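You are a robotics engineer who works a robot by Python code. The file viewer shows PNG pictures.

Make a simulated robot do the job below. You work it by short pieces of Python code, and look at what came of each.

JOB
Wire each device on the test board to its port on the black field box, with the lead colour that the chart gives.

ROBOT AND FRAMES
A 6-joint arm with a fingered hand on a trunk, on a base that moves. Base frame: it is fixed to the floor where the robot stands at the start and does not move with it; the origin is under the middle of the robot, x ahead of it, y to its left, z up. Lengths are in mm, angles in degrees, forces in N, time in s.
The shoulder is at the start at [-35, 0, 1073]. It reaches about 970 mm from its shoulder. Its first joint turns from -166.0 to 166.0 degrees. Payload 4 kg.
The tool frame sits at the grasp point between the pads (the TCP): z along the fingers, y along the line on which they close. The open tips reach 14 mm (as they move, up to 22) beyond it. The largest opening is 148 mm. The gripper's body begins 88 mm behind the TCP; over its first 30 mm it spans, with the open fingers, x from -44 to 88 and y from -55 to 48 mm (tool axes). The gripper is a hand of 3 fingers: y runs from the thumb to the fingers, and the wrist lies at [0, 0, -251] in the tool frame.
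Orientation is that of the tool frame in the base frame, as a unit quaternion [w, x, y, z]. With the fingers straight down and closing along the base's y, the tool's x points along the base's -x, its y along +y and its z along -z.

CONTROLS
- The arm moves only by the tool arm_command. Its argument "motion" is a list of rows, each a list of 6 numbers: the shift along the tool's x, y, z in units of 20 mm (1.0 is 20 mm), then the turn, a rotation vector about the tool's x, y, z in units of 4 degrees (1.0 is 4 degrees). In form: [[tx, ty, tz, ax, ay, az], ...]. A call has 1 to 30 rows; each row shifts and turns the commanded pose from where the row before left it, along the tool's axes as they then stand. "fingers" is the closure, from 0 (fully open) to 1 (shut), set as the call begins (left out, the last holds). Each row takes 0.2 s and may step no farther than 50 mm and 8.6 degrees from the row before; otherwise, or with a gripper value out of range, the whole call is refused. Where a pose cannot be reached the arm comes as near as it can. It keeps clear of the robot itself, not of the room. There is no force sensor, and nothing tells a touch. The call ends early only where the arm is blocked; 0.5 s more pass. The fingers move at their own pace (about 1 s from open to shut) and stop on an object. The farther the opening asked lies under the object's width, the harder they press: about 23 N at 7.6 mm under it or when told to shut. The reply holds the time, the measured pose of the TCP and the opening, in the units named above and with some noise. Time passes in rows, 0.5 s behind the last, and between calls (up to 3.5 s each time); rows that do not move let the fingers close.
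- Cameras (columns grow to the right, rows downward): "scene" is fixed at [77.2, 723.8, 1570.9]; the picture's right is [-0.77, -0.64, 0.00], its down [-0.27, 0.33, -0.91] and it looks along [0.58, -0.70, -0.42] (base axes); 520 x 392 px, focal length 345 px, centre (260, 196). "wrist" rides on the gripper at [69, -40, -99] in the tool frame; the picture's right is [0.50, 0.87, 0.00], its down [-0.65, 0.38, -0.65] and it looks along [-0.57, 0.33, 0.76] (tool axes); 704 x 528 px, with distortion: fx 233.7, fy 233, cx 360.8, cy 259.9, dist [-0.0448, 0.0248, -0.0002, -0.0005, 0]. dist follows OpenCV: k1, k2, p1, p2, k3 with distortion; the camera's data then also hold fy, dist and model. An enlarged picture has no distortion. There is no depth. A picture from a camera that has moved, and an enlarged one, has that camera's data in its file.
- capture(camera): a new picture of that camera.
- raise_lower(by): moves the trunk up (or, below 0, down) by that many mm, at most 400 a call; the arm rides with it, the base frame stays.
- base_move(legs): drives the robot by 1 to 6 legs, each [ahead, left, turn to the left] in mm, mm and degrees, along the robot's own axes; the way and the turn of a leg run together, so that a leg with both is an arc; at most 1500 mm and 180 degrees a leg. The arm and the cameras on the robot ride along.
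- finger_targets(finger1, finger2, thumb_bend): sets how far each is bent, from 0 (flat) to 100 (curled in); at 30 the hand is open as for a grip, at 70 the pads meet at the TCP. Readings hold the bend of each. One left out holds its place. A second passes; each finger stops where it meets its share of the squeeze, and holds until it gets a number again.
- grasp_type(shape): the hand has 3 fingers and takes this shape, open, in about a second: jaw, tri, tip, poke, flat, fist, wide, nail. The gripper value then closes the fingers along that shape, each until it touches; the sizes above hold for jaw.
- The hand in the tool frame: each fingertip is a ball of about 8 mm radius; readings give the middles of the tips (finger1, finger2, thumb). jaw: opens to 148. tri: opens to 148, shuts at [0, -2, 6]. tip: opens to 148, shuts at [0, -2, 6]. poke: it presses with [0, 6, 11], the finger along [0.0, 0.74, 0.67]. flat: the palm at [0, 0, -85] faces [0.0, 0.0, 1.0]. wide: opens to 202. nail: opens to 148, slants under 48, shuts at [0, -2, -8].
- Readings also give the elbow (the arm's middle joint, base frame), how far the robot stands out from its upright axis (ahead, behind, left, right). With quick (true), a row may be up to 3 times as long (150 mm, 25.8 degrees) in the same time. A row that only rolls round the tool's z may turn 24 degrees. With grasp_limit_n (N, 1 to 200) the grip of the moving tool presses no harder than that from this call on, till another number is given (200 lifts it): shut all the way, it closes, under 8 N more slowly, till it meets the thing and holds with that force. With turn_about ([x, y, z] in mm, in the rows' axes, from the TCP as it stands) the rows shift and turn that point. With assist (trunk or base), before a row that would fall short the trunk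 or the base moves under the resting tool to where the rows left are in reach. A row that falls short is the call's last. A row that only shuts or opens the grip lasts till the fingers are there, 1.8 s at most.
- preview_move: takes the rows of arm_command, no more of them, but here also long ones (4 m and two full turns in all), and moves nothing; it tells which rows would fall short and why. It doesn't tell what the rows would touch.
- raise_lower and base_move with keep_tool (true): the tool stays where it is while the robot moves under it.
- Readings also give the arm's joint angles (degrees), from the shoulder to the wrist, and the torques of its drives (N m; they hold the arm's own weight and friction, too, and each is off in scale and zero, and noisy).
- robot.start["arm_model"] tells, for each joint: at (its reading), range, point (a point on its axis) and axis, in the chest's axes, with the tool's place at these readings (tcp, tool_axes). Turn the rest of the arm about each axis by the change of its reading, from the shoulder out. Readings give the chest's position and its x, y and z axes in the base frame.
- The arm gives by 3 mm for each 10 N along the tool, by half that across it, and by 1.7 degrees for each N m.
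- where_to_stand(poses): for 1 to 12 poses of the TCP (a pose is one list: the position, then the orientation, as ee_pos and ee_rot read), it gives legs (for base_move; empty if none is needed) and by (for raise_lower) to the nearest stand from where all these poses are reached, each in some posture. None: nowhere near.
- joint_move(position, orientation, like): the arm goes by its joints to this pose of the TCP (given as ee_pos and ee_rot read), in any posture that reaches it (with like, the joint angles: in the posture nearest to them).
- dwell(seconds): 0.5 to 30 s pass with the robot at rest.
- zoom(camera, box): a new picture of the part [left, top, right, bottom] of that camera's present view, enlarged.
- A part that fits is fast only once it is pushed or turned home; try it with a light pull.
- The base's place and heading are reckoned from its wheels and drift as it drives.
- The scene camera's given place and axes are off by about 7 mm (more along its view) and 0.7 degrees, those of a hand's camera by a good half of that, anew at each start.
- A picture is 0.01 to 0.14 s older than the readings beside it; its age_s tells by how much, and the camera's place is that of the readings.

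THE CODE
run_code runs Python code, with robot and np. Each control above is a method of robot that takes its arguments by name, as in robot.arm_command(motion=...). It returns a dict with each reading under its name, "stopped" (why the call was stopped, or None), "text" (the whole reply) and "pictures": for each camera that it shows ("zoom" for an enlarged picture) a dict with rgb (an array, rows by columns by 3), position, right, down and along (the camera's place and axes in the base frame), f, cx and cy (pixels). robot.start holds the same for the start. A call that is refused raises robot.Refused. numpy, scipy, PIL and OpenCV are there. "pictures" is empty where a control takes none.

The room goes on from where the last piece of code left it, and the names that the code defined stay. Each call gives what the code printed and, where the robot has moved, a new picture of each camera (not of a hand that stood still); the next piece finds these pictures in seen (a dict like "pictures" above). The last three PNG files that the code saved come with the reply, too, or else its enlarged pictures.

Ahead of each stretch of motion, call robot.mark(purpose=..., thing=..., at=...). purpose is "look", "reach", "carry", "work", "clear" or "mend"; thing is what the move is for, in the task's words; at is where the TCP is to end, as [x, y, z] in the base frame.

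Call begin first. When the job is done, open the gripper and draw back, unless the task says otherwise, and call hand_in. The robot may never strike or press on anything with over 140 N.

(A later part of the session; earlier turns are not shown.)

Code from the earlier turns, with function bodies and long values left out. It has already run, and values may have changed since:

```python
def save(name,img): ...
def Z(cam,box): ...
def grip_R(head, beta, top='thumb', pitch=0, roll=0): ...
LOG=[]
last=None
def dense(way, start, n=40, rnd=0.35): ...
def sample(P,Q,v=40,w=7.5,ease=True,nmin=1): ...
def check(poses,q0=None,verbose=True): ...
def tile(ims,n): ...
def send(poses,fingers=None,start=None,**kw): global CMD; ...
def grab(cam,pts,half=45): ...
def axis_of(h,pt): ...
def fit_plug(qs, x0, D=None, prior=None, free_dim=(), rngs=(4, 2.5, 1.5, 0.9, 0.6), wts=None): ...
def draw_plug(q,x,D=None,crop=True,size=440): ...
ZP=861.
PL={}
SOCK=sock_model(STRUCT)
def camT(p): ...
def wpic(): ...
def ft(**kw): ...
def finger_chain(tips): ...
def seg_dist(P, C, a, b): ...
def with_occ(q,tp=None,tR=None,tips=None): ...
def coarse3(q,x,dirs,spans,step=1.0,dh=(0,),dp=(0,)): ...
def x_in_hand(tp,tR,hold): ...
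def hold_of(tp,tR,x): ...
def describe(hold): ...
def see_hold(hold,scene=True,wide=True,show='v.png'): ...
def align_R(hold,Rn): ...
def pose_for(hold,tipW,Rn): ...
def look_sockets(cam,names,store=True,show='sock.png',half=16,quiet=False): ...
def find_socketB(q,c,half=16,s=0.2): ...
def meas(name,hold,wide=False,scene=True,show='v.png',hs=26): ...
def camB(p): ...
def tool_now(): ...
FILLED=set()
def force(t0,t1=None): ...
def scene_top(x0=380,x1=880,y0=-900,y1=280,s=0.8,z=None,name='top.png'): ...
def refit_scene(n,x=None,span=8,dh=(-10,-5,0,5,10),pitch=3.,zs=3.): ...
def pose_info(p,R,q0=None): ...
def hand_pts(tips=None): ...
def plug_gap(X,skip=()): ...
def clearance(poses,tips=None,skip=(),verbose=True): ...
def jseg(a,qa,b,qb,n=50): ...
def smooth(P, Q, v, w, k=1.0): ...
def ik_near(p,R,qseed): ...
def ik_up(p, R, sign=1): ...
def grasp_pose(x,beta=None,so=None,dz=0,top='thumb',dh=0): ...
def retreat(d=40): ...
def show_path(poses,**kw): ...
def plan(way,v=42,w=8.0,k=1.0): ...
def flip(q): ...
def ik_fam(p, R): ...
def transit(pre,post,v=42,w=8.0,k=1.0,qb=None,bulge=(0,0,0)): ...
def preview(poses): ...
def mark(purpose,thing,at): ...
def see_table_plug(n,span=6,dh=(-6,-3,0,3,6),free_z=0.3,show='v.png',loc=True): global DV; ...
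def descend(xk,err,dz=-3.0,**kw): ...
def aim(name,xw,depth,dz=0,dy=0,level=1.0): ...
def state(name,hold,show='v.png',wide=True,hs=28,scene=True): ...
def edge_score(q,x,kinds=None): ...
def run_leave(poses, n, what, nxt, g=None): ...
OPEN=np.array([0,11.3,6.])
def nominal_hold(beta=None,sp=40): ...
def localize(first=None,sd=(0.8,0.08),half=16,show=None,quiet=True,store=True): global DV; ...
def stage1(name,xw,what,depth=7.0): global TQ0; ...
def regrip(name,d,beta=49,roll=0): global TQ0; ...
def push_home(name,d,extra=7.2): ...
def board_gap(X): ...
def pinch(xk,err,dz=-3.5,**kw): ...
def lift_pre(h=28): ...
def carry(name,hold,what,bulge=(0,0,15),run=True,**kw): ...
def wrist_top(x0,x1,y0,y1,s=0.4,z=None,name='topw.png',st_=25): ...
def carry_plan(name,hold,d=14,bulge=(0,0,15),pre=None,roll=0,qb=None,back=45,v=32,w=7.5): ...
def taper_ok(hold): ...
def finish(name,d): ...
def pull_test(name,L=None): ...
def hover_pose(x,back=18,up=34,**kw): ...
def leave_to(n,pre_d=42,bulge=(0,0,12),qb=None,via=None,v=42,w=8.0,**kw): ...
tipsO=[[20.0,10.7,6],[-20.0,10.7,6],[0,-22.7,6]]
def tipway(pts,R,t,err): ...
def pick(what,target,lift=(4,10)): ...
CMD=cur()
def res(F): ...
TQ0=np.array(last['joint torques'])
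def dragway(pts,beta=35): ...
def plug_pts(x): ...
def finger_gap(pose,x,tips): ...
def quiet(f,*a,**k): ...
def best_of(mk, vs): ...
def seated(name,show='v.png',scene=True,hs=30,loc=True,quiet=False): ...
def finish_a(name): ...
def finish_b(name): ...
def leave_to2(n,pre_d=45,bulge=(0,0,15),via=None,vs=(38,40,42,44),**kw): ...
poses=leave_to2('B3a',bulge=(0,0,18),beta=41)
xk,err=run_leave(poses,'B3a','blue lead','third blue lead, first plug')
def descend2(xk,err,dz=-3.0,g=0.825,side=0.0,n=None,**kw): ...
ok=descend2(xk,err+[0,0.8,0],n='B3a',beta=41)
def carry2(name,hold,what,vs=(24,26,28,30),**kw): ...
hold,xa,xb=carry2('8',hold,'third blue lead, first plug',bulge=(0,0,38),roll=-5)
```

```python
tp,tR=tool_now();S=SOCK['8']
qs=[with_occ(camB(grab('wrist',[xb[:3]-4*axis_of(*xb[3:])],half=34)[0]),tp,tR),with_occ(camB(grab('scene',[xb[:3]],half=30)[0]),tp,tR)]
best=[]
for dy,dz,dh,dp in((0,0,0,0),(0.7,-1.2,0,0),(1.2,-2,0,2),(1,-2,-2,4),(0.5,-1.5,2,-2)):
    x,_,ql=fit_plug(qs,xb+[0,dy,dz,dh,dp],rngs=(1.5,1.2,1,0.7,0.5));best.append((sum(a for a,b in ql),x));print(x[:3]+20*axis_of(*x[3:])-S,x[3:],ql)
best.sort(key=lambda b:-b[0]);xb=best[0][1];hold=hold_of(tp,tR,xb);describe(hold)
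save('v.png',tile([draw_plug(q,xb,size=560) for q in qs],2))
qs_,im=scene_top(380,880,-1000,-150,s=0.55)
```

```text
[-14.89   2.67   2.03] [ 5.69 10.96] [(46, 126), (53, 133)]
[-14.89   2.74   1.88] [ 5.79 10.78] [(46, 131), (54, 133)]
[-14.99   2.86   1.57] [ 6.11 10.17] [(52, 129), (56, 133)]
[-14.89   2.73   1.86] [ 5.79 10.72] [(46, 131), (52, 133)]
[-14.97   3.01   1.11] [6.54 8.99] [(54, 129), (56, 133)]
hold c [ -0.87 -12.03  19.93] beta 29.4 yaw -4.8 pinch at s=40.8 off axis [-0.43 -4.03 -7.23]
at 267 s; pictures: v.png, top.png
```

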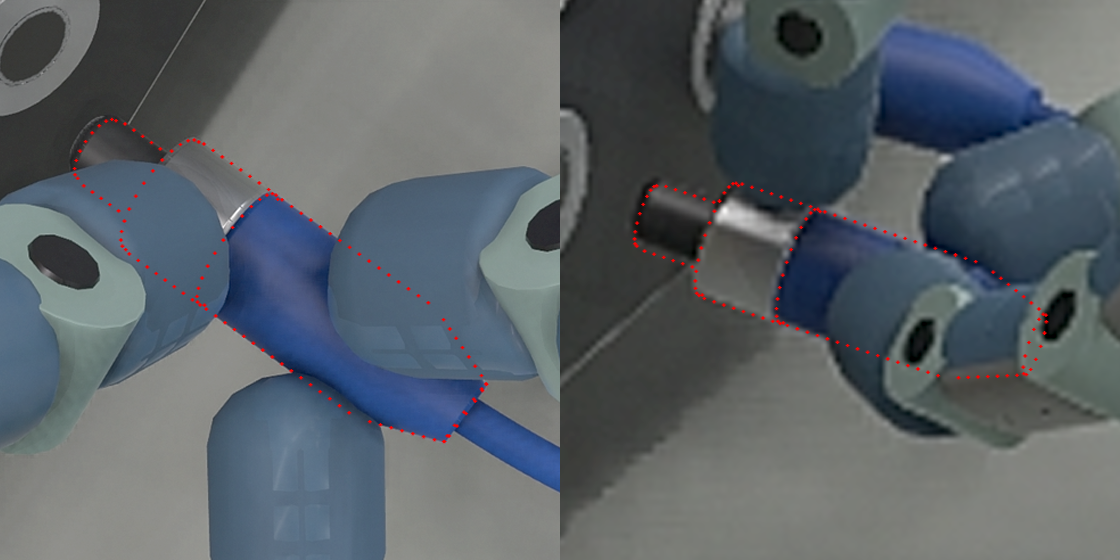

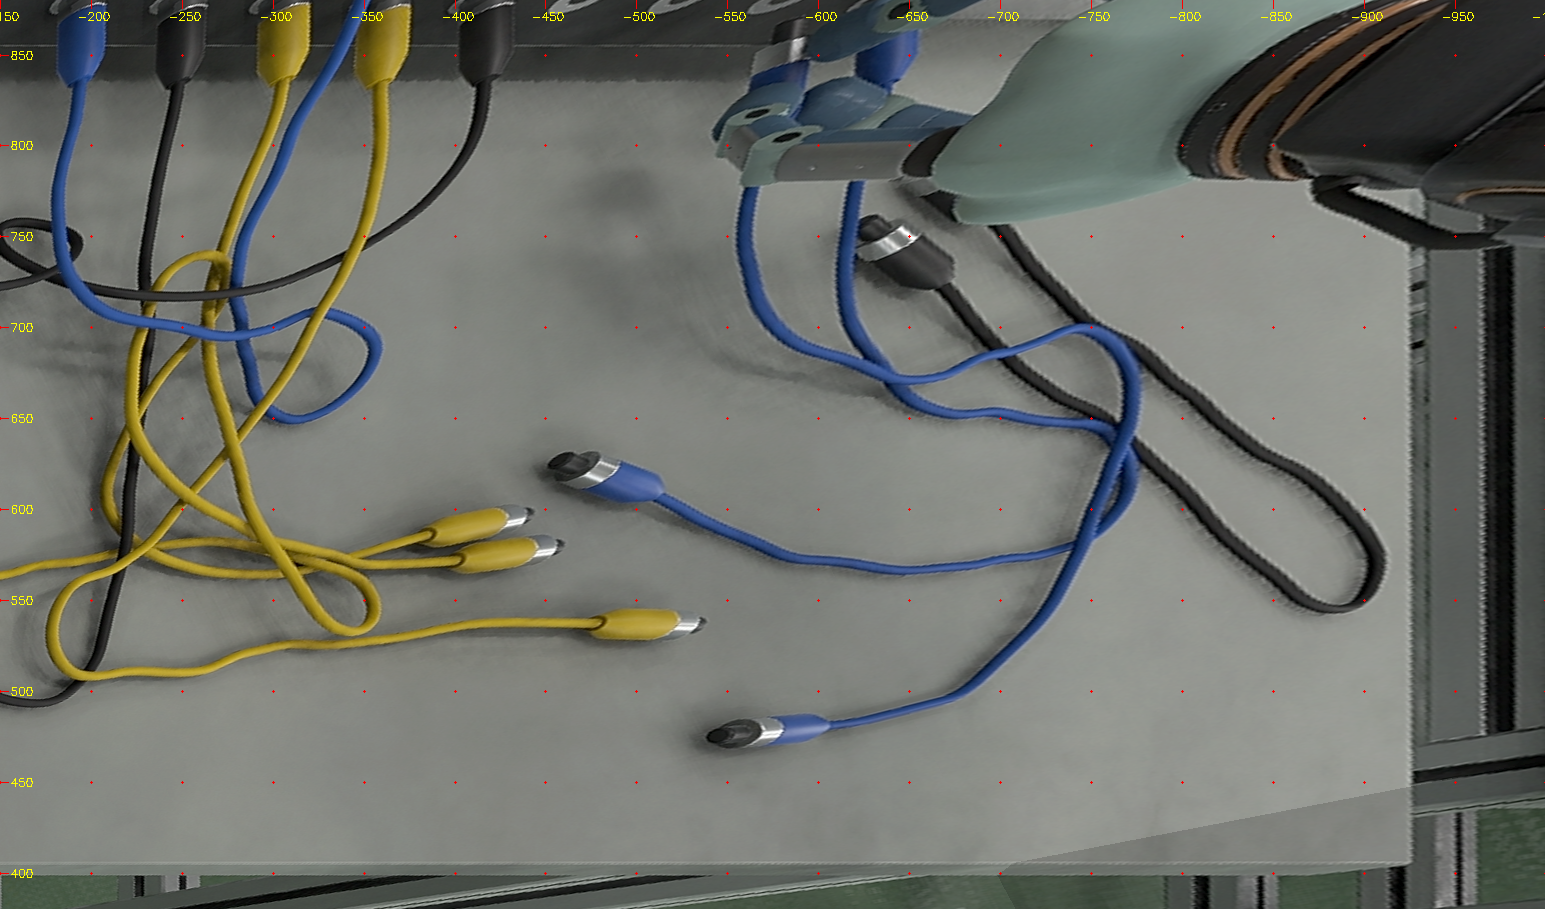

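```python
tm=np.mean(np.array(last['fingertips'])[:2],0);Rn=grip_R(1,41);e=np.array([-0.3,0.5,2.3])
pc=np.array([752,-488,ZP+9.3])
pe=pc-Rn@tm-e
poses=plan([(CMD[0]+[-16,3,-8],CMD[1]),(pe+[3,0,14],Rn),(pe,Rn)],v=12,w=3,k=0.6)
show_path(poses)
mark('mend','third blue lead, slipped in the pinch',pe)
r=send(poses);print(r['fingertips'])
tp,tR=tool_now();x=x_in_hand(tp,tR,hold);print(x)
PL['B3a']=x;xk,err=see_table_plug('B3a',span=3,dh=(-3,0,3,6),free_z=0.1);describe(hold_of(tp,tR,xk))
```

```text
ik ok True n 6 end [-20.  35.   0. 101.  72. -15. 120.] min [-20.  33.   0.  91.  72. -19.  72.] max [-19.  35.   0. 101. 116. -15. 120.] maxstep 15.2
clearance {'board': (29.7, 'tip', 0), 'table': (2.4, 'tip', 5), 'plugs': (21.3, 'j3', 0)}
[[ 780. -500.  902.  -19.   34.   93.  112.  -19.   75.]
 [ 763. -494.  889.  -20.   33.   97.   97.  -16.   93.]
 [ 753. -488.  871.  -20.   34.  101.   75.  -15.  117.]]
t 268.2 stop None B [ 752.9  -487.75  867.46] err [0.81 0.31 2.08] [ 0.02 -0.29  0.04] w 11.4 bend [69.0, 70.0, 62.0] q [-19.5, 34.3, 0.0, 100.8, 72.6, -14.9, 119.4]
[[11.6, 1.3, 2.2], [-10.7, 2.6, 2.9], [-0.7, -20.6, 4.9]]
[ 774.05 -486.55  861.97    6.05   11.74]
B3a [ 773.89 -487.08  862.33    8.72    4.09] [(48, 129)] moved [-0.16 -0.53  0.36  2.67 -7.65] tool err [-0.09  0.29  3.66]
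hold c [ -0.34 -12.15  19.55] beta 37.1 yaw -7.6 pinch at s=41.4 off axis [-2.04 -2.84 -4.21]
at 268 s; pictures: scene, wrist, v.png
```

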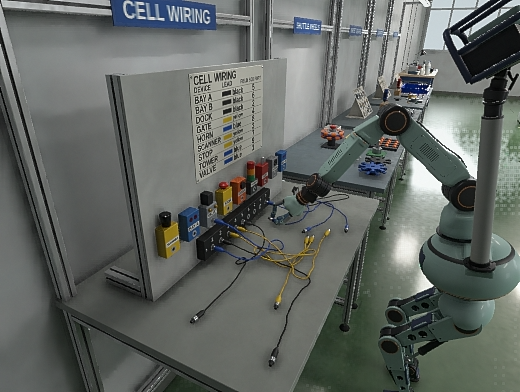

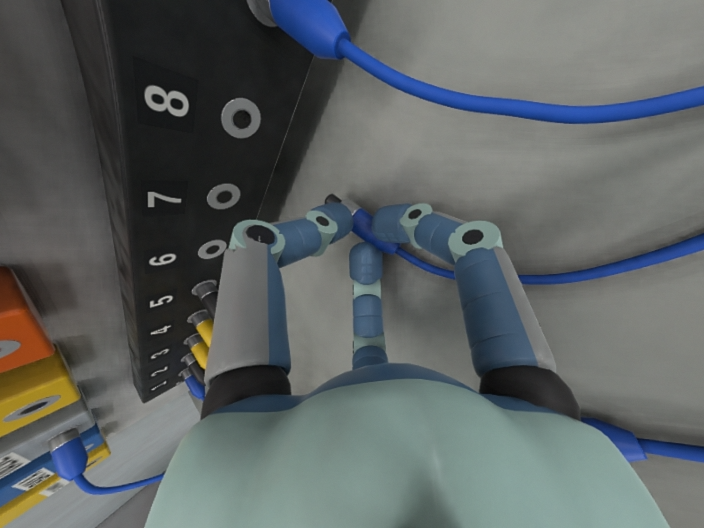

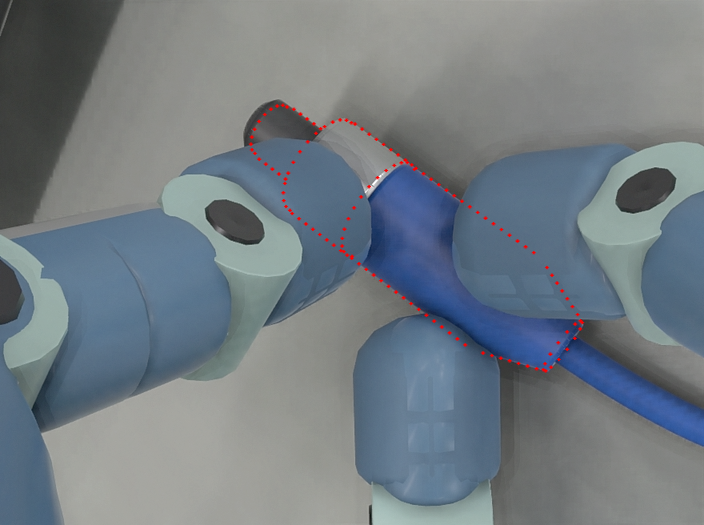

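```python
e=np.array([-0.1,0.3,3.0])
pg,Rg=grasp_pose(np.array([773.5,-487,ZP,7,0.]),dz=-2.6,beta=42,so=42.5,dh=-1);pg=pg-e
poses=[(CMD[0]+[0,0,-2.5],CMD[1])]
P,Q=dense([(pg,Rg)],poses[0],rnd=0);P,Q=smooth(P,Q,4,3,0.3);poses+=sample(P,Q,v=4,w=2.5,ease=False)
check(poses);print(pg-CMD[0])
r=send(poses,fingers=0.825);tp,tR=tool_now();print(r['fingertips'],[(tp+tR@np.array(t)).round(1) for t in r['fingertips'][:2]],tp-CMD[0])
PL['B3a']=np.array([773.5,-487,ZP,10,0.]);xk,err=see_table_plug('B3a',span=6,dh=(-6,-3,0,3,6,9,12));describe(hold_of(tp,tR,xk))
```

```text
ik ok True n 4 end [-18.  35.   0. 102.  52. -12. 135.] min [-20.  34.   0. 101.  52. -15. 119.] max [-18.  35.   0. 102.  73. -12. 135.] maxstep 7.0
[ 3.54 -1.53 -3.78]
t 269.6 stop None B [ 755.28 -488.58  864.76] err [-0.35  1.    3.17] [0.17 0.   0.12] w 23.1 bend [69.0, 69.0, 63.0] q [-17.6, 34.5, 0.0, 101.6, 53.1, -11.7, 133.9]
[[13.6, 2.0, 2.8], [-12.6, 2.4, 2.9], [0.4, -18.4, 4.8]] [array([ 757.1, -502. ,  860.4]), array([ 754.2, -476. ,  860.1])] [-0.32  1.01  2.25]
B3a [ 776.85 -485.02  854.83   10.8     0.41] [(58, 127)] moved [ 3.35  1.98 -0.34  0.8   0.41] tool err [-0.31  1.01  2.25]
hold c [ -1.25 -10.17  21.28] beta 41.6 yaw -4.8 pinch at s=41.6 off axis [-0.06 -3.69 -4.17]
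at 270 s; pictures: scene, wrist, v.png
```

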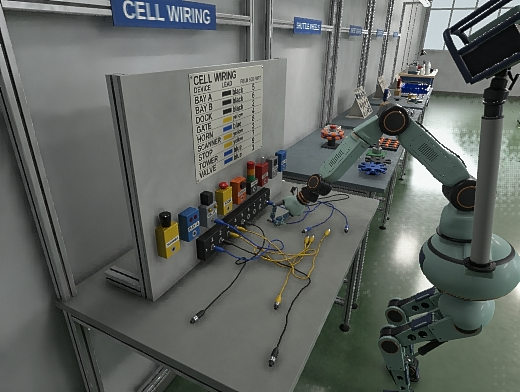

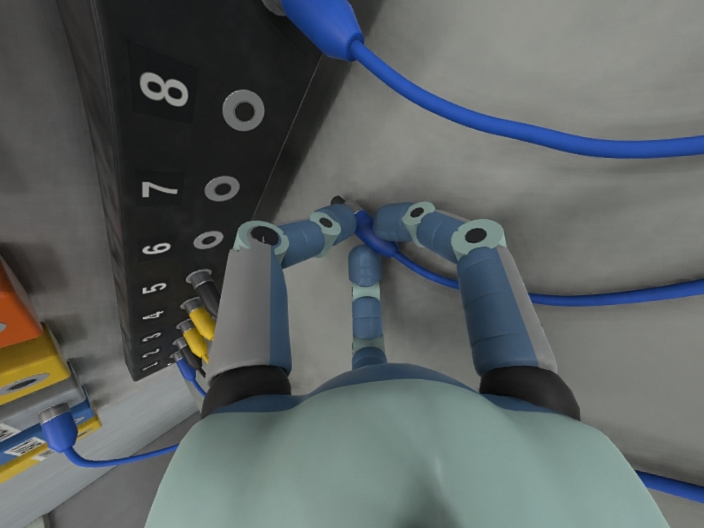

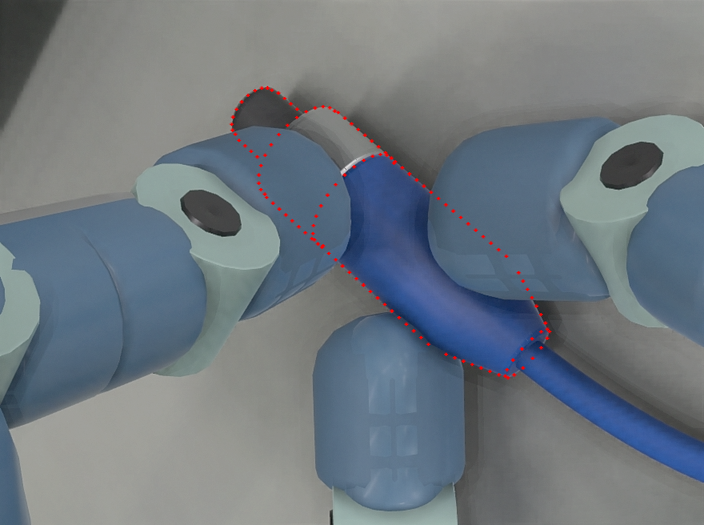

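```python
r=robot.capture(camera='wrist');print({k:r[k] for k in('t','width','bend','fingertips','joint torques','ee_pos')})
print(last['joint torques'],LOG[-2]['joint torques']);TQ0=np.array(LOG[-2]['joint torques']);print(force(TQ0))
```

```text
Traceback (most recent call last):
  File "code147", line 1, in <module>
    r=robot.capture(camera='wrist');print({k:r[k] for k in('t','width','bend','fingertips','joint torques','ee_pos')})
                                             ~^^^
KeyError: 't'
at 270 s; pictures: none, as the robot has not moved
```

```python
p=Z('wrist',[290,170,450,290]);save('v.png',p['rgb'])
print(last['joint torques'],LOG[-2]['joint torques']);TQ0=np.array(LOG[-2]['joint torques']);print(force(TQ0))
```

```text
[-0.19, -19.49, -0.61, -5.4, -0.14, -0.46, 0.03] [-1.19, -20.64, -0.52, -6.04, -0.19, -0.31, 0.0]
[ 0.65 -1.36 -1.79]
at 270 s; pictures: v.png
```

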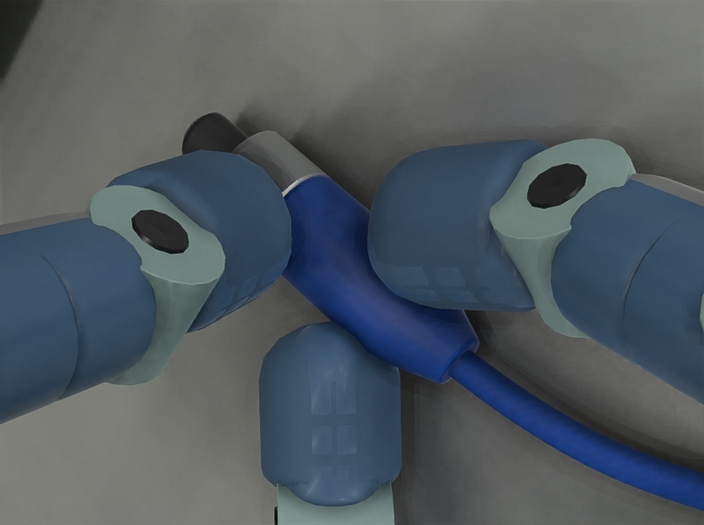

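```python
e=np.array([-0.3,1.0,2.0])
pg,Rg=grasp_pose(np.r_[xk[:2],ZP,xk[3],0.],dz=-3,beta=42,so=42.5,dh=-3);pg=pg-e;print(pg-CMD[0])
poses=[(CMD[0]+[0,0,2.5],CMD[1]),(0.5*(CMD[0]+pg)+[0,0,2.5],Rg),(pg,Rg)]
check(poses)
r=send(poses,fingers=0.78);tp,tR=tool_now();print(r['fingertips'],[(tp+tR@np.array(t)).round(1) for t in r['fingertips'][:2]],tp-CMD[0])
PL['B3a']=xk;xk,err=see_table_plug('B3a',span=6,dh=(-6,-3,0,3,6,9,12));describe(hold_of(tp,tR,xk))
```

```text
[ 3.76 -0.06  0.6 ]
ik ok True n 3 end [-17.  35.   0. 101.  47. -11. 138.] min [-18.  34.   0. 101.  47. -12. 134.] max [-17.  35.   0. 102.  53. -11. 138.] maxstep 5.5
t 271.5 stop None B [ 760.26 -490.61  864.06] err [ 0.87 -0.96  1.87] [ 0.12 -0.03  0.07] w 32.4 bend [65.0, 64.0, 61.0] q [-16.9, 34.8, 0.0, 100.9, 48.6, -10.4, 136.6]
[[18.2, 7.1, 4.7], [-18.8, 8.3, 3.7], [0.1, -23.5, 4.8]] [array([ 761.3, -508. ,  856.6]), array([ 754.8, -471.5,  856.7])] [ 1.55 -0.02  2.77]
B3a [ 774.29 -477.32  854.71   25.69   -0.71] [(48, 127)] moved [-2.56  7.7  -0.12 14.89 -1.13] tool err [ 1.71 -0.14  3.2 ]
hold c [-10.41  -4.14  17.62] beta 42.9 yaw -18.0 pinch at s=40.1 off axis [ 3.91 -2.13 -0.43]
at 272 s; pictures: scene, wrist, v.png
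```

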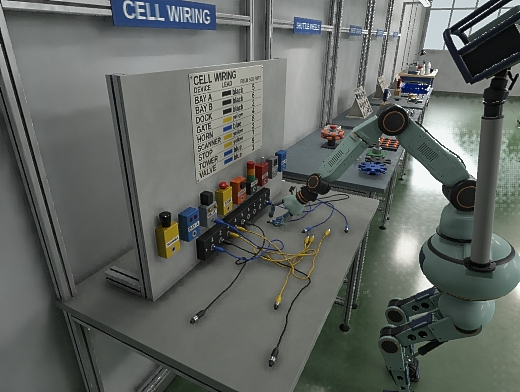

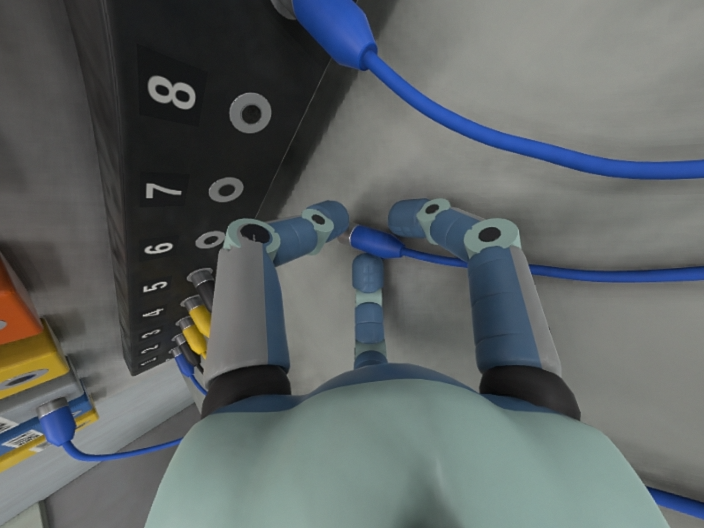

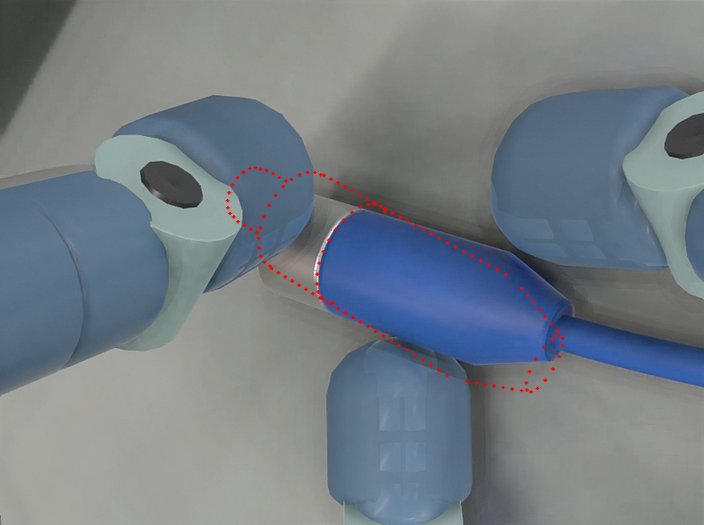

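```python
PL['B3a']=np.array([772,-475,ZP,36,0.]);xk,err=see_table_plug('B3a',span=5,dh=(-6,-3,0,3,6,9));describe(hold_of(tp,tR,xk))
qs,im=wrist_top(640,840,-620,-420,s=0.25,z=ZP-3)
for dh in(0,-5,-10):
    pg,Rg=grasp_pose(np.r_[xk[:2],ZP,xk[3],0.],dz=-3,beta=42,so=42.5,dh=dh)
    print(dh,ik_fam(pg,Rg),clearance([(pg,Rg)],verbose=False),[(pg+Rg@c).round(0) for c in finger_chain(tipsO)[0]])
```

```text
B3a [ 772.61 -475.79  854.67   38.76   -1.44] [(80, 125)] moved [ 0.61 -0.79 -0.5   2.76 -1.44] tool err [1.31 0.26 3.28]
hold c [-12.15  -3.02  16.67] beta 43.9 yaw -31.1 pinch at s=40.1 off axis [ 1.46 -1.71 -0.51]
0 (array([-7.65, 36.16,  0.  , 97.21, 90.63, 19.47, 63.99]), True) {'board': (50.6, 'cam', 0), 'table': (-3.2, 'tip', 0), 'plugs': (32.3, 'j2', 0)} [array([ 769., -506.,  851.]), array([ 765., -526.,  857.]), array([ 751., -552.,  876.]), array([ 721., -556.,  918.])]
-5 (array([-9.02, 35.49,  0.  , 98.78, 99.97, 15.62, 59.4 ]), True) {'board': (53.4, 'tip', 0), 'table': (-3.2, 'tip', 0), 'plugs': (37.1, 'j2', 0)} [array([ 768., -507.,  851.]), array([ 762., -526.,  857.]), array([ 746., -552.,  876.]), array([ 716., -553.,  918.])]
-10 (array([-10.48,  34.99,   0.  , 100.  , 113.  ,  12.06,  51.22]), True) {'board': (52.2, 'tip', 0), 'table': (-3.2, 'tip', 0), 'plugs': (41.9, 'j2', 0)} [array([ 766., -508.,  851.]), array([ 759., -527.,  857.]), array([ 741., -551.,  876.]), array([ 710., -549.,  918.])]
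at 273 s; pictures: v.png, topw.png
```

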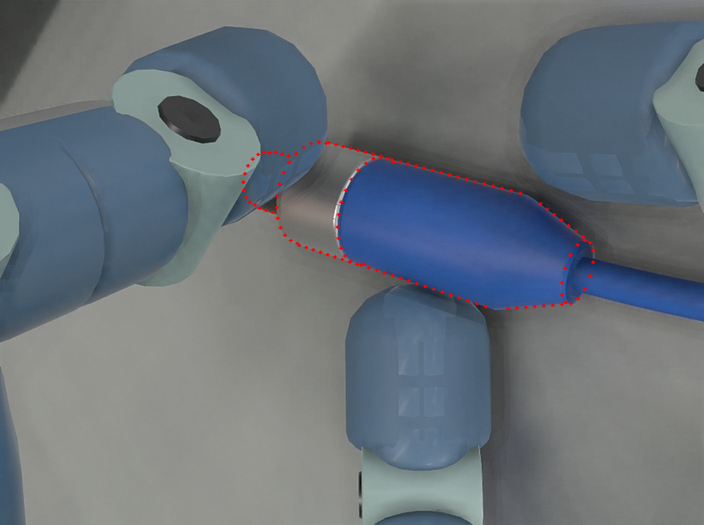

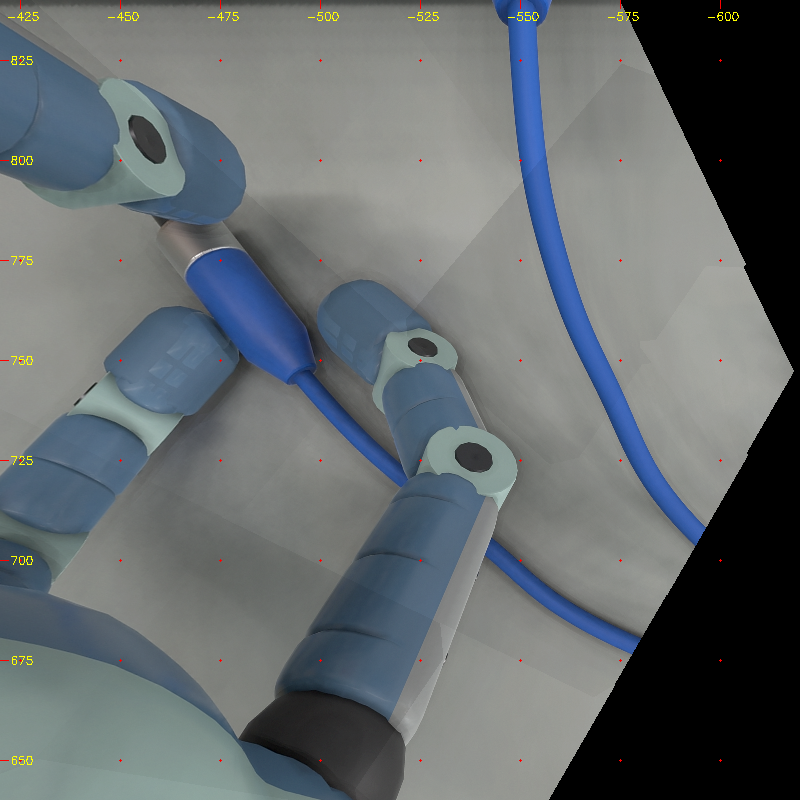

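```python
e=np.array([0.5,0.6,2.2]);a=axis_of(xk[3],0)
pg,Rg=grasp_pose(np.r_[xk[:2],ZP,xk[3],0.],dz=-3,beta=42,so=42.5,dh=-2);pg=pg-e+1.5*np.array([-a[1],a[0],0])
def mk(w):
    ps=transit([],[(pg+[0,0,2],Rg)],v=10,w=w,bulge=(0,0,3),k=0.4);return ps+[(pg,Rg)]
poses=best_of(mk,(5,5.5,6,6.5,7));show_path(poses)
print(np.array([np.r_[p+R@OPEN,np.degrees(np.arctan2(R[1,2],R[0,2])),np.degrees(np.arcsin(R[2,0]))] for p,R in poses]).round(1))
```

```text
ok True min j5 1.8 step 17.9 v 7 n 7
ik ok True n 7 end [-8. 36.  0. 98. 95. 18. 61.] min [-17.  34.   0.  98.  49. -10.  61.] max [ -8.  36.   0. 101.  95.  18. 137.] maxstep 17.9
clearance {'board': (49.2, 'tip', 0), 'table': (-5.4, 'tip', 6), 'plugs': (35.6, 'j2', 5)}
[[ 759. -489.  863.  -16.   35.  100.   53.   -8.  129.]
 [ 758. -488.  866.  -13.   34.   98.   73.    4.   98.]
 [ 757. -487.  865.   -9.   35.   98.   91.   15.   69.]
 [ 757. -487.  862.   -8.   36.   98.   95.   18.   61.]]
[[ 754.5 -490.3  851.4    9.8    0.7]
 [ 753.8 -490.4  853.5   15.     1.1]
 [ 753.4 -490.3  854.4   21.6    0.6]
 [ 753.3 -490.   854.1   28.5   -0. ]
 [ 753.4 -489.6  852.8   34.4   -0.2]
 [ 753.6 -489.3  852.    36.8   -0. ]
 [ 753.6 -489.3  850.    36.8    0. ]]
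at 273 s; pictures: none, as the robot has not moved
```

```python
def mk(w):
    ps=transit([(CMD[0]+[0,0,3],CMD[1])],[(pg+[0,0,5],Rg)],v=10,w=w,bulge=(0,0,2),k=0.4);return ps+[(pg,Rg)]
poses=best_of(mk,(5,5.5,6,6.5,7,7.5))
r=send(poses,fingers=0.81);tp,tR=tool_now();print(r['fingertips'],[(tp+tR@np.array(t)).round(1) for t in r['fingertips'][:2]],tp-CMD[0])
PL['B3a']=xk;xk,err=see_table_plug('B3a',span=6,dh=(-6,-3,0,3,6,9,12));h=hold_of(tp,tR,xk);describe(h);print(taper_ok(h))
```

```text
ok True min j5 2.5 step 18.6 v 6.5 n 7
t 274.7 stop None B [ 758.32 -487.82  864.66] err [ 1.18 -1.14  2.67] [ 0.15 -0.18  0.1 ] w 28.3 bend [63.0, 63.0, 63.0] q [-8.2, 35.8, 0.0, 97.8, 93.4, 18.1, 63.0]
[[18.8, 9.3, 4.9], [-18.9, 8.7, 4.6], [-0.5, -21.7, 5.8]] [array([ 765.7, -503.6,  856.1]), array([ 743.4, -473.2,  856.8])] [0.27 0.28 4.04]
B3a [ 770.26 -467.96  855.43   46.45    0.41] [(72, 127)] moved [-2.35  7.83  0.75  7.69  1.86] tool err [0.17 0.31 4.14]
hold c [-7.08 -8.69 22.18] beta 41.7 yaw -9.7 pinch at s=45.6 off axis [ 2.69 -1.17 -0.61]
(np.float64(45.634456576498614), np.float64(1.2320358410775962), np.float64(2.6943163448282137))
at 275 s; pictures: scene, wrist, v.png
```

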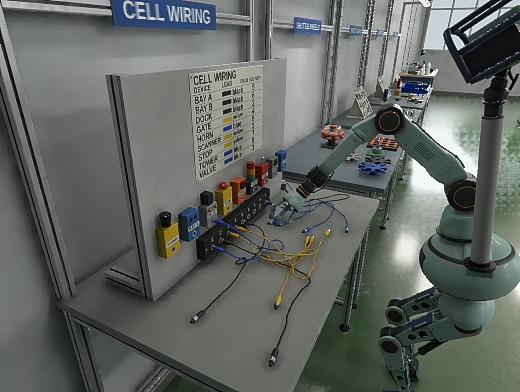

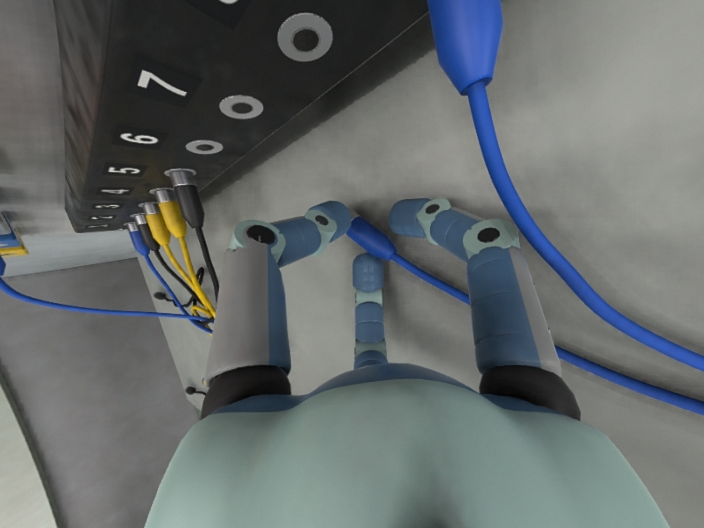

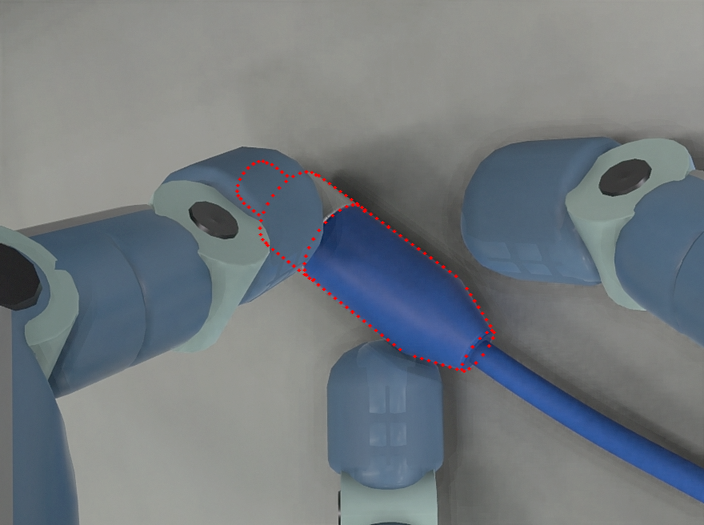

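```python
a=axis_of(xk[3],0);Rn=grip_R(42,42);pm=CMD[0]+CMD[1]@OPEN+4.5*a+0.5*np.array([-a[1],a[0],0])
pn=pm-Rn@OPEN
r=send([(0.5*(CMD[0]+pn)+[0,0,2],grip_R(39.5,42)),(pn+[0,0,1],Rn),(pn,Rn)]);tp,tR=tool_now()
PL['B3a']=xk;xk,err=see_table_plug('B3a',span=4,dh=(-3,0,3,6));h=hold_of(tp,tR,xk);describe(h);s,oz,ox=taper_ok(h)
if 39<s<44.6 and abs(oz)<2 and abs(ox)<5.5:
    hold,xw=pick('third blue lead, first plug','8')
```

```text
t 276.3 stop None B [ 760.06 -485.95  867.16] err [ 0.44 -3.19  5.17] [-0.04 -0.22 -0.01] w 27.7 bend [63.0, 63.0, 63.0] q [-7.1, 36.7, 0.0, 95.4, 84.4, 21.8, 67.5]
B3a [ 771.26 -468.36  856.24   47.04   -0.37] [(89, 127)] moved [ 1.01 -0.4   0.82  0.59 -0.79] tool err [ 0.42 -1.3   6.39]
hold c [-4.1  -5.76 21.6 ] beta 42.5 yaw -5.1 pinch at s=43.1 off axis [ 2.32 -0.41 -0.14]
t 278.3 bend [66.0, 67.0, 63.0] w 16.6 tips [[14.1, 4.8, 6.4], [-13.3, 5.5, 5.0], [-0.5, -21.7, 5.8]] None
t 279.1 stop None B [ 759.62 -482.88  874.46] err [-0.01 -0.12  2.47] [-0.2   0.21 -0.14] w 16.6 bend [66.0, 67.0, 63.0] q [-7.3, 35.9, 0.0, 95.3, 82.0, 21.8, 70.3]
t 280.0 bend [68.0, 69.0, 63.0] w 12.6 tips [[13.5, 2.9, 4.7], [-12.1, 1.9, 3.7], [0.5, -20.6, 6.1]] None
plug [ 776.88 -467.05  868.03   44.05    3.67] [(63, 129)]
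hold c [ -1.17 -13.04  20.03] beta 38.3 yaw -2.1 pinch at s=42.0 off axis [ 1.06 -1.81 -2.23]
at 280 s; pictures: scene, wrist, v.png
```

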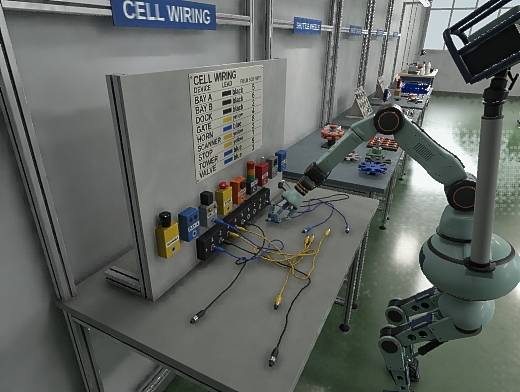

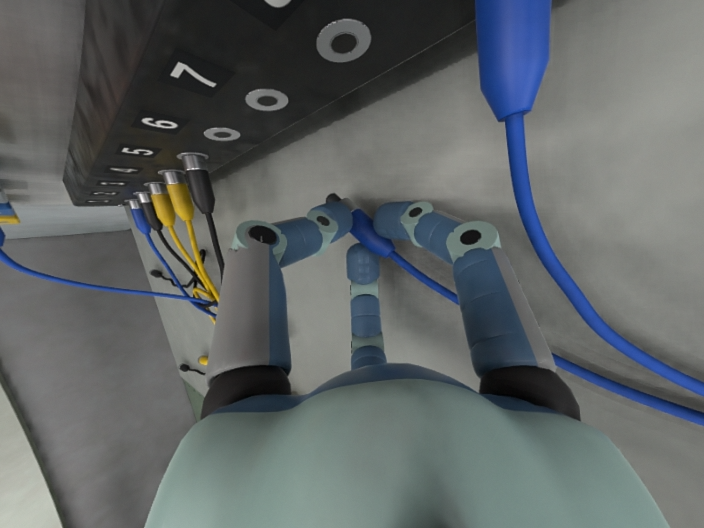

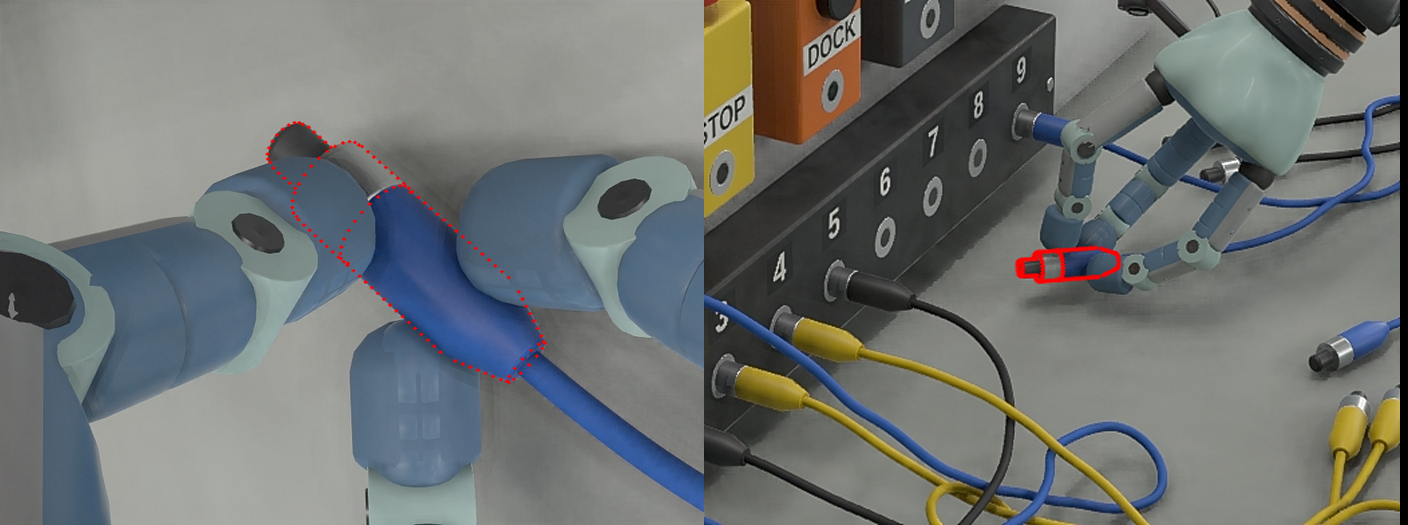

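```python
def mk(v):
    return carry_plan('8',hold,pre=[(CMD[0]+[0,1,6],CMD[1])],bulge=(0,4,6),back=20,v=v,w=v*0.5,roll=-5)
poses=best_of(mk,(10,11,12,13,14));show_path(poses)
mark('carry','third blue lead, first plug',poses[-1][0])
r=send(poses);print(r['fingertips'])
localize('8');hold,xa,xb=meas('8',hold,wide=True);print(tool_now()[0]-CMD[0])
```

```text
ok True min j5 2.5 step 6.0 v 13 n 10
ik ok True n 10 end [-20.  34.   0.  90. 116. -22.  74.] min [-20.  30.   0.  90.  82. -22.  70.] max [ -7.  36.   0. 100. 116.  22.  77.] maxstep 6.0
clearance {'board': (24.8, 'tip', 9), 'table': (13.4, 'tip', 0), 'plugs': (17.7, 'j3', 9)}
[[ 760. -482.  878.   -8.   35.   96.   83.   21.   70.]
 [ 761. -485.  894.  -12.   32.   99.   91.    9.   73.]
 [ 762. -490.  906.  -15.   30.   99.  100.   -3.   75.]
 [ 764. -497.  913.  -19.   30.   97.  108.  -15.   77.]
 [ 779. -502.  910.  -20.   33.   92.  115.  -22.   75.]]
t 282.5 stop None B [ 786.52 -503.81  907.36] err [ 2.19 -1.65  0.5 ] [-0.11  0.05 -0.2 ] w 12.6 bend [68.0, 69.0, 63.0] q [-19.5, 34.3, 0.0, 90.0, 117.3, -21.9, 73.0]
[[13.5, 2.9, 4.7], [-12.1, 1.9, 3.7], [0.5, -20.6, 6.1]]
localize ['8', 'STOP', 'DOCK', 'TOWER'] [-0.15 -0.57  0.19  0.07 -0.05 -0.01] rms 0.31
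wrist: tip [-14.15  -1.    -0.  ] ang [ 1.96 -1.78] [(57, 127)]
both: tip [-14.    -0.9   -0.28] ang [ 1.88 -1.63] [(58, 127), (58, 131)]
hold c [ -0.96 -13.04  19.68] beta 39.9 yaw -4.4 pinch at s=41.8 off axis [-0.02 -1.25 -1.5 ]
[ 0.09 -0.25  2.08]
at 283 s; pictures: scene, wrist, v.png
```

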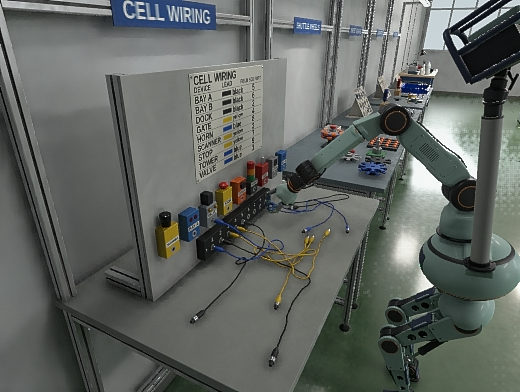

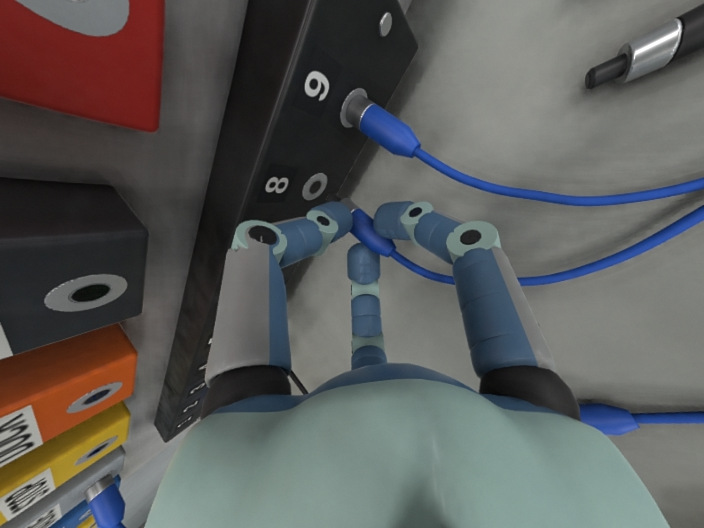

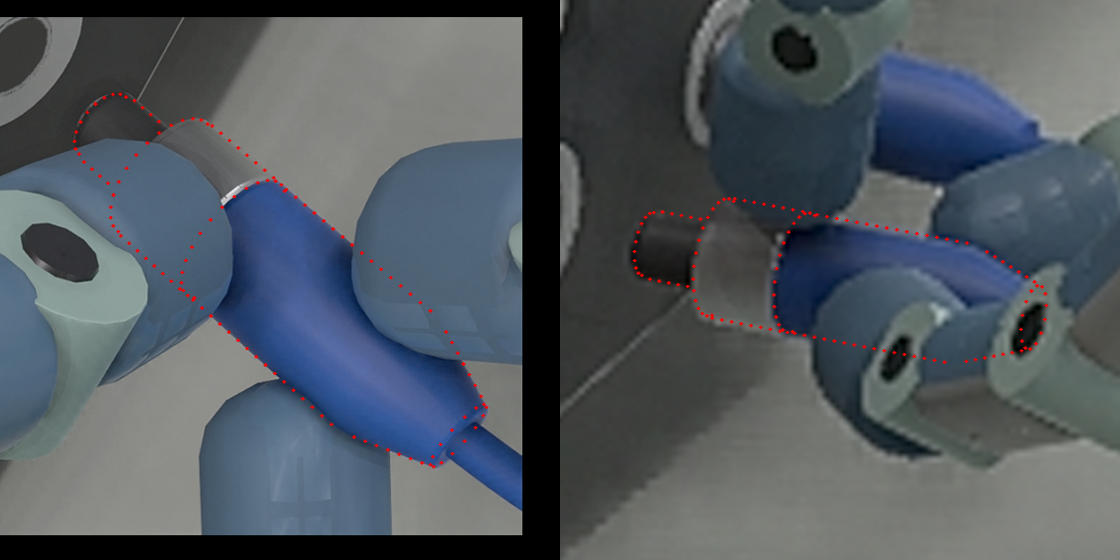

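```python
ERR=np.array([0.0,0.5,2.0])
d,xw,hold=stage1('8',xb,'blue lead into port 8',depth=7.5)
```

```text
t 284.9 stop None B [ 804.41 -499.38  907.76] err [-1.3   0.48  1.83] [-0.23  0.01 -0.2 ] w 14.0 bend [67.0, 69.0, 63.0] q [-19.8, 37.0, 0.0, 85.6, 116.5, -23.9, 74.8]
localize ['STOP', 'DOCK', 'TOWER'] [-1.33  0.98 -0.39  0.12  0.01 -0.02] rms 0.26
SEATED depth 4.2 (scan 4.2) off [0.01 0.02] ang [-0.66  0.16] [(50, 129), (44, 131)] force [4.75 0.09 0.1 ] tool err [-1.46  0.94  2.66]
hold c [ -0.1  -11.2   19.44] beta 39.6 yaw -3.6 pinch at s=40.4 off axis [-0.18 -1.09 -1.34]
tips [[14.1, 3.9, 5.5], [-12.1, 2.9, 4.7], [0.5, -20.6, 6.1]] [67.0, 69.0, 63.0]
at 285 s; pictures: scene, wrist, v.png
```

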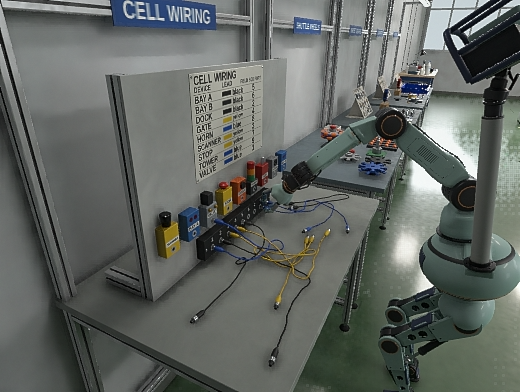

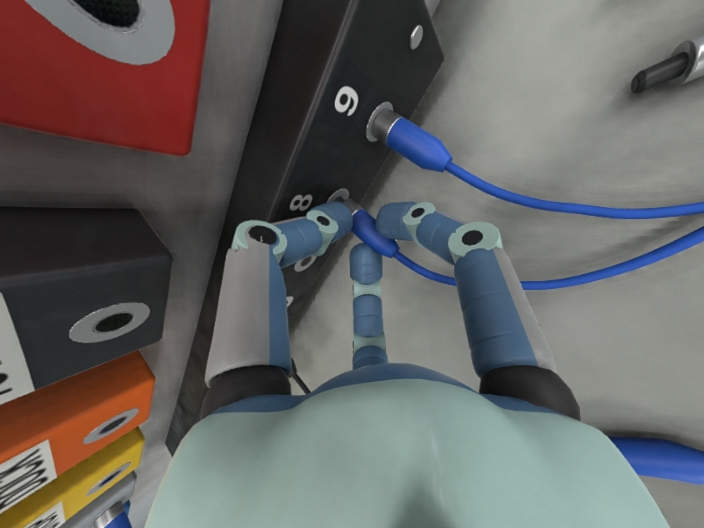

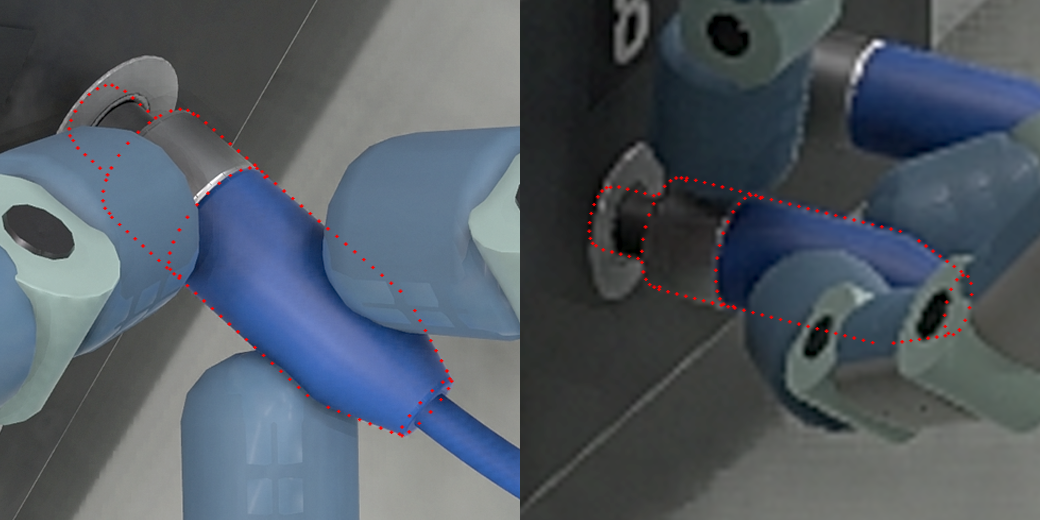

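```python
send([(CMD[0]+[1.8,0,0],CMD[1])]);print(force(TQ0),last['fingertips'])
d,xw,hold=regrip('8',5.0,roll=-5)
```

```text
t 285.6 stop None B [ 807.59 -500.29  908.36] err [ 0.08 -0.43  2.43] [-0.23  0.01 -0.2 ] w 14.4 bend [67.0, 69.0, 63.0] q [-19.7, 37.2, 0.0, 85.2, 117.1, -23.9, 74.1]
[5.81 0.04 0.84] [[14.0, 4.1, 4.8], [-12.4, 4.0, 4.1], [0.5, -20.6, 6.1]]
t 287.0 stop None B [ 796.57 -501.02  906.36] err [0.8  0.38 2.15] [-0.02  0.32 -0.09] w 29.5 bend [62.0, 63.0, 62.0] q [-19.3, 34.9, 0.0, 96.0, 69.7, -20.7, 118.1]
localize ['STOP', 'DOCK', 'TOWER'] [-0.9   0.05 -0.2   0.03  0.01  0.04] rms 0.08
SEATED depth 4.8 (scan 4.8) off [0.03 0.19] ang [0.3  2.74] [(77, 127), (82, 131)] force [0. 0. 0.] tool err [-0.1   0.63  2.66]
hold c [  0.06 -14.84  27.08] beta 46.0 yaw -0.0 pinch at s=53.3 off axis [0.33 2.97 2.86]
tips [[20.0, 11.0, 6.0], [-19.2, 11.4, 6.0], [-0.1, -23.1, 6.3]] [62.0, 63.0, 62.0]
at 287 s; pictures: scene, wrist, v0.png
```

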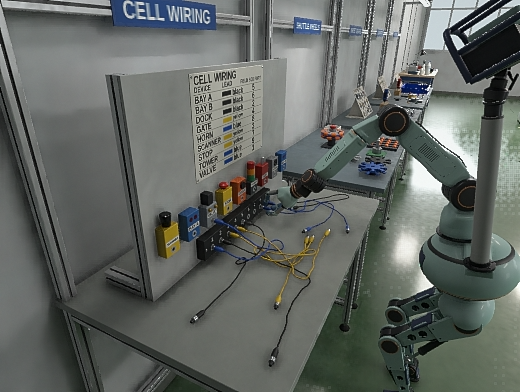

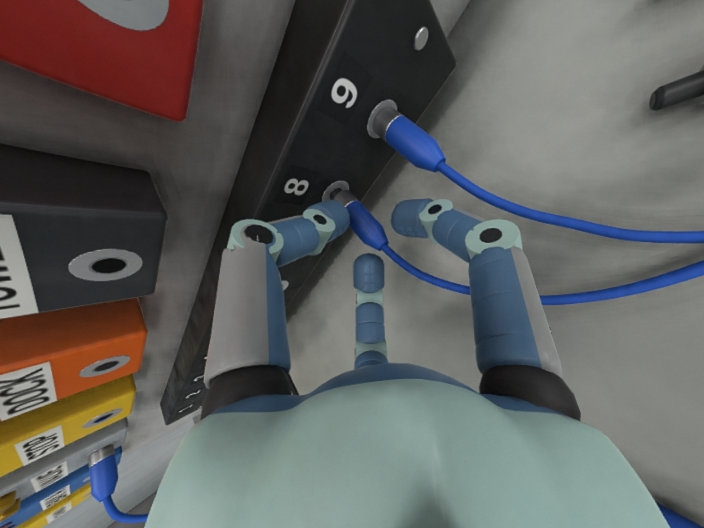

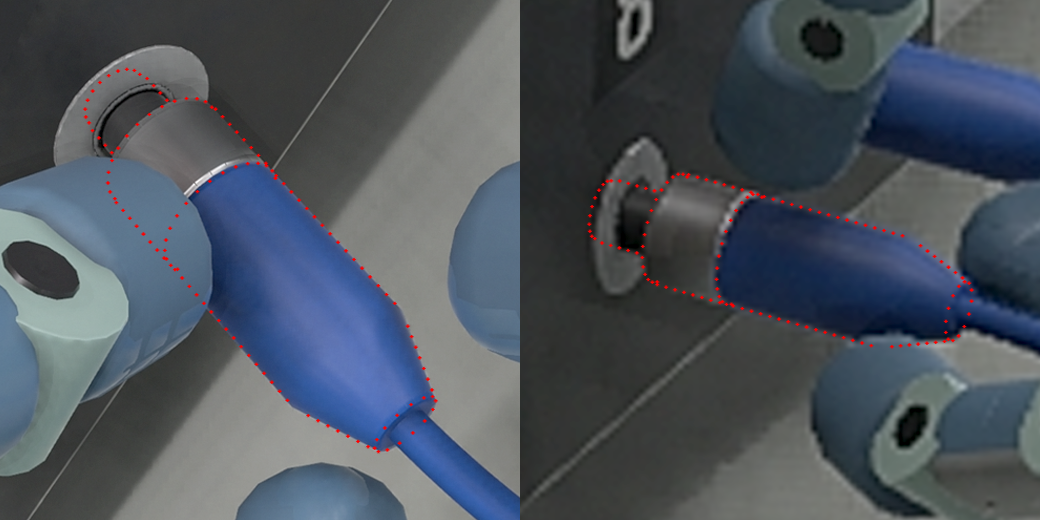

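```python
d,xw,hold=finish_a('8')
if d>9.3: d,xw,hold=finish_b('8')
```

```text
t 288.2 bend [70.0, 70.0, 66.0] w 8.3 tips [[11.2, 4.4, 2.0], [-10.0, 3.8, 1.4], [0.3, -16.1, 5.9]] None
localize ['STOP', 'DOCK', 'TOWER'] [-0.93  0.51 -0.37  0.05  0.01  0.03] rms 0.11
SEATED depth 4.7 (scan 4.8) off [ 0.02 -0.14] ang [-0.04 -2.38] [(46, 125), (53, 131)] force [ 0.8   0.07 -1.48] tool err [0.05 1.13 2.93]
hold c [  0.52 -15.51  26.15] beta 51.2 yaw -0.2 pinch at s=51.3 off axis [-0.01 -0.01 -0.01]
tips [[11.2, 4.4, 2.0], [-10.0, 3.8, 1.4], [0.3, -16.1, 5.9]] [70.0, 70.0, 66.0]
taper 51.3 0.0 -0.0
t 289.8 stop None B [ 804.96 -501.04  906.36] err [-3.42  0.36  2.15] [-0.01  0.4   0.09] w 13.0 bend [70.0, 70.0, 65.0] q [-19.0, 35.9, 0.0, 93.8, 73.1, -20.0, 114.3]
localize ['STOP', 'DOCK', 'TOWER'] [ 0.13 -0.78  0.23  0.02 -0.    0.03] rms 0.13
SEATED depth 10.5 (scan 10.1) off [ 0.04 -0.18] ang [ 0.25 -1.1 ] [(36, 127), (40, 131)] force [10.27  0.58  1.06] tool err [-4.86  0.77  2.38]
hold c [  0.24 -14.41  24.54] beta 49.7 yaw -0.4 pinch at s=50.3 off axis [-0.63  1.03  0.87]
tips [[10.8, 6.0, 2.3], [-11.2, 6.5, 2.3], [0.5, -18.4, 6.6]] [70.0, 70.0, 65.0]
t 291.2 stop None B [ 801.35 -502.08  908.56] err [ 2.23 -0.68  4.35] [ 0.07  0.2  -0.12] w 4.5 bend [70.0, 71.0, 66.0] q [-19.2, 35.2, 0.0, 95.1, 71.1, -20.5, 116.5]
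localize ['STOP', 'DOCK', 'TOWER'] [-0.54  0.22 -0.24  0.01  0.01  0.02] rms 0.05
SEATED depth 10.7 (scan 10.1) off [ 0.2  -0.34] ang [ 1.19 -1.93] [(34, 125), (38, 131)] force [-1.09 -0.21 -0.14] tool err [0.9  0.69 4.04]
hold c [  0.18 -15.62  28.42] beta 50.6 yaw -1.4 pinch at s=53.4 off axis [-1.75 -1.69 -1.44]
tips [[9.6, 4.1, 1.1], [-11.1, 3.6, 1.3], [0.3, -12.1, 4.1]] [70.0, 71.0, 66.0]
DONE 8
at 291 s; pictures: scene, wrist, v1.png, v0.png, v.png
```

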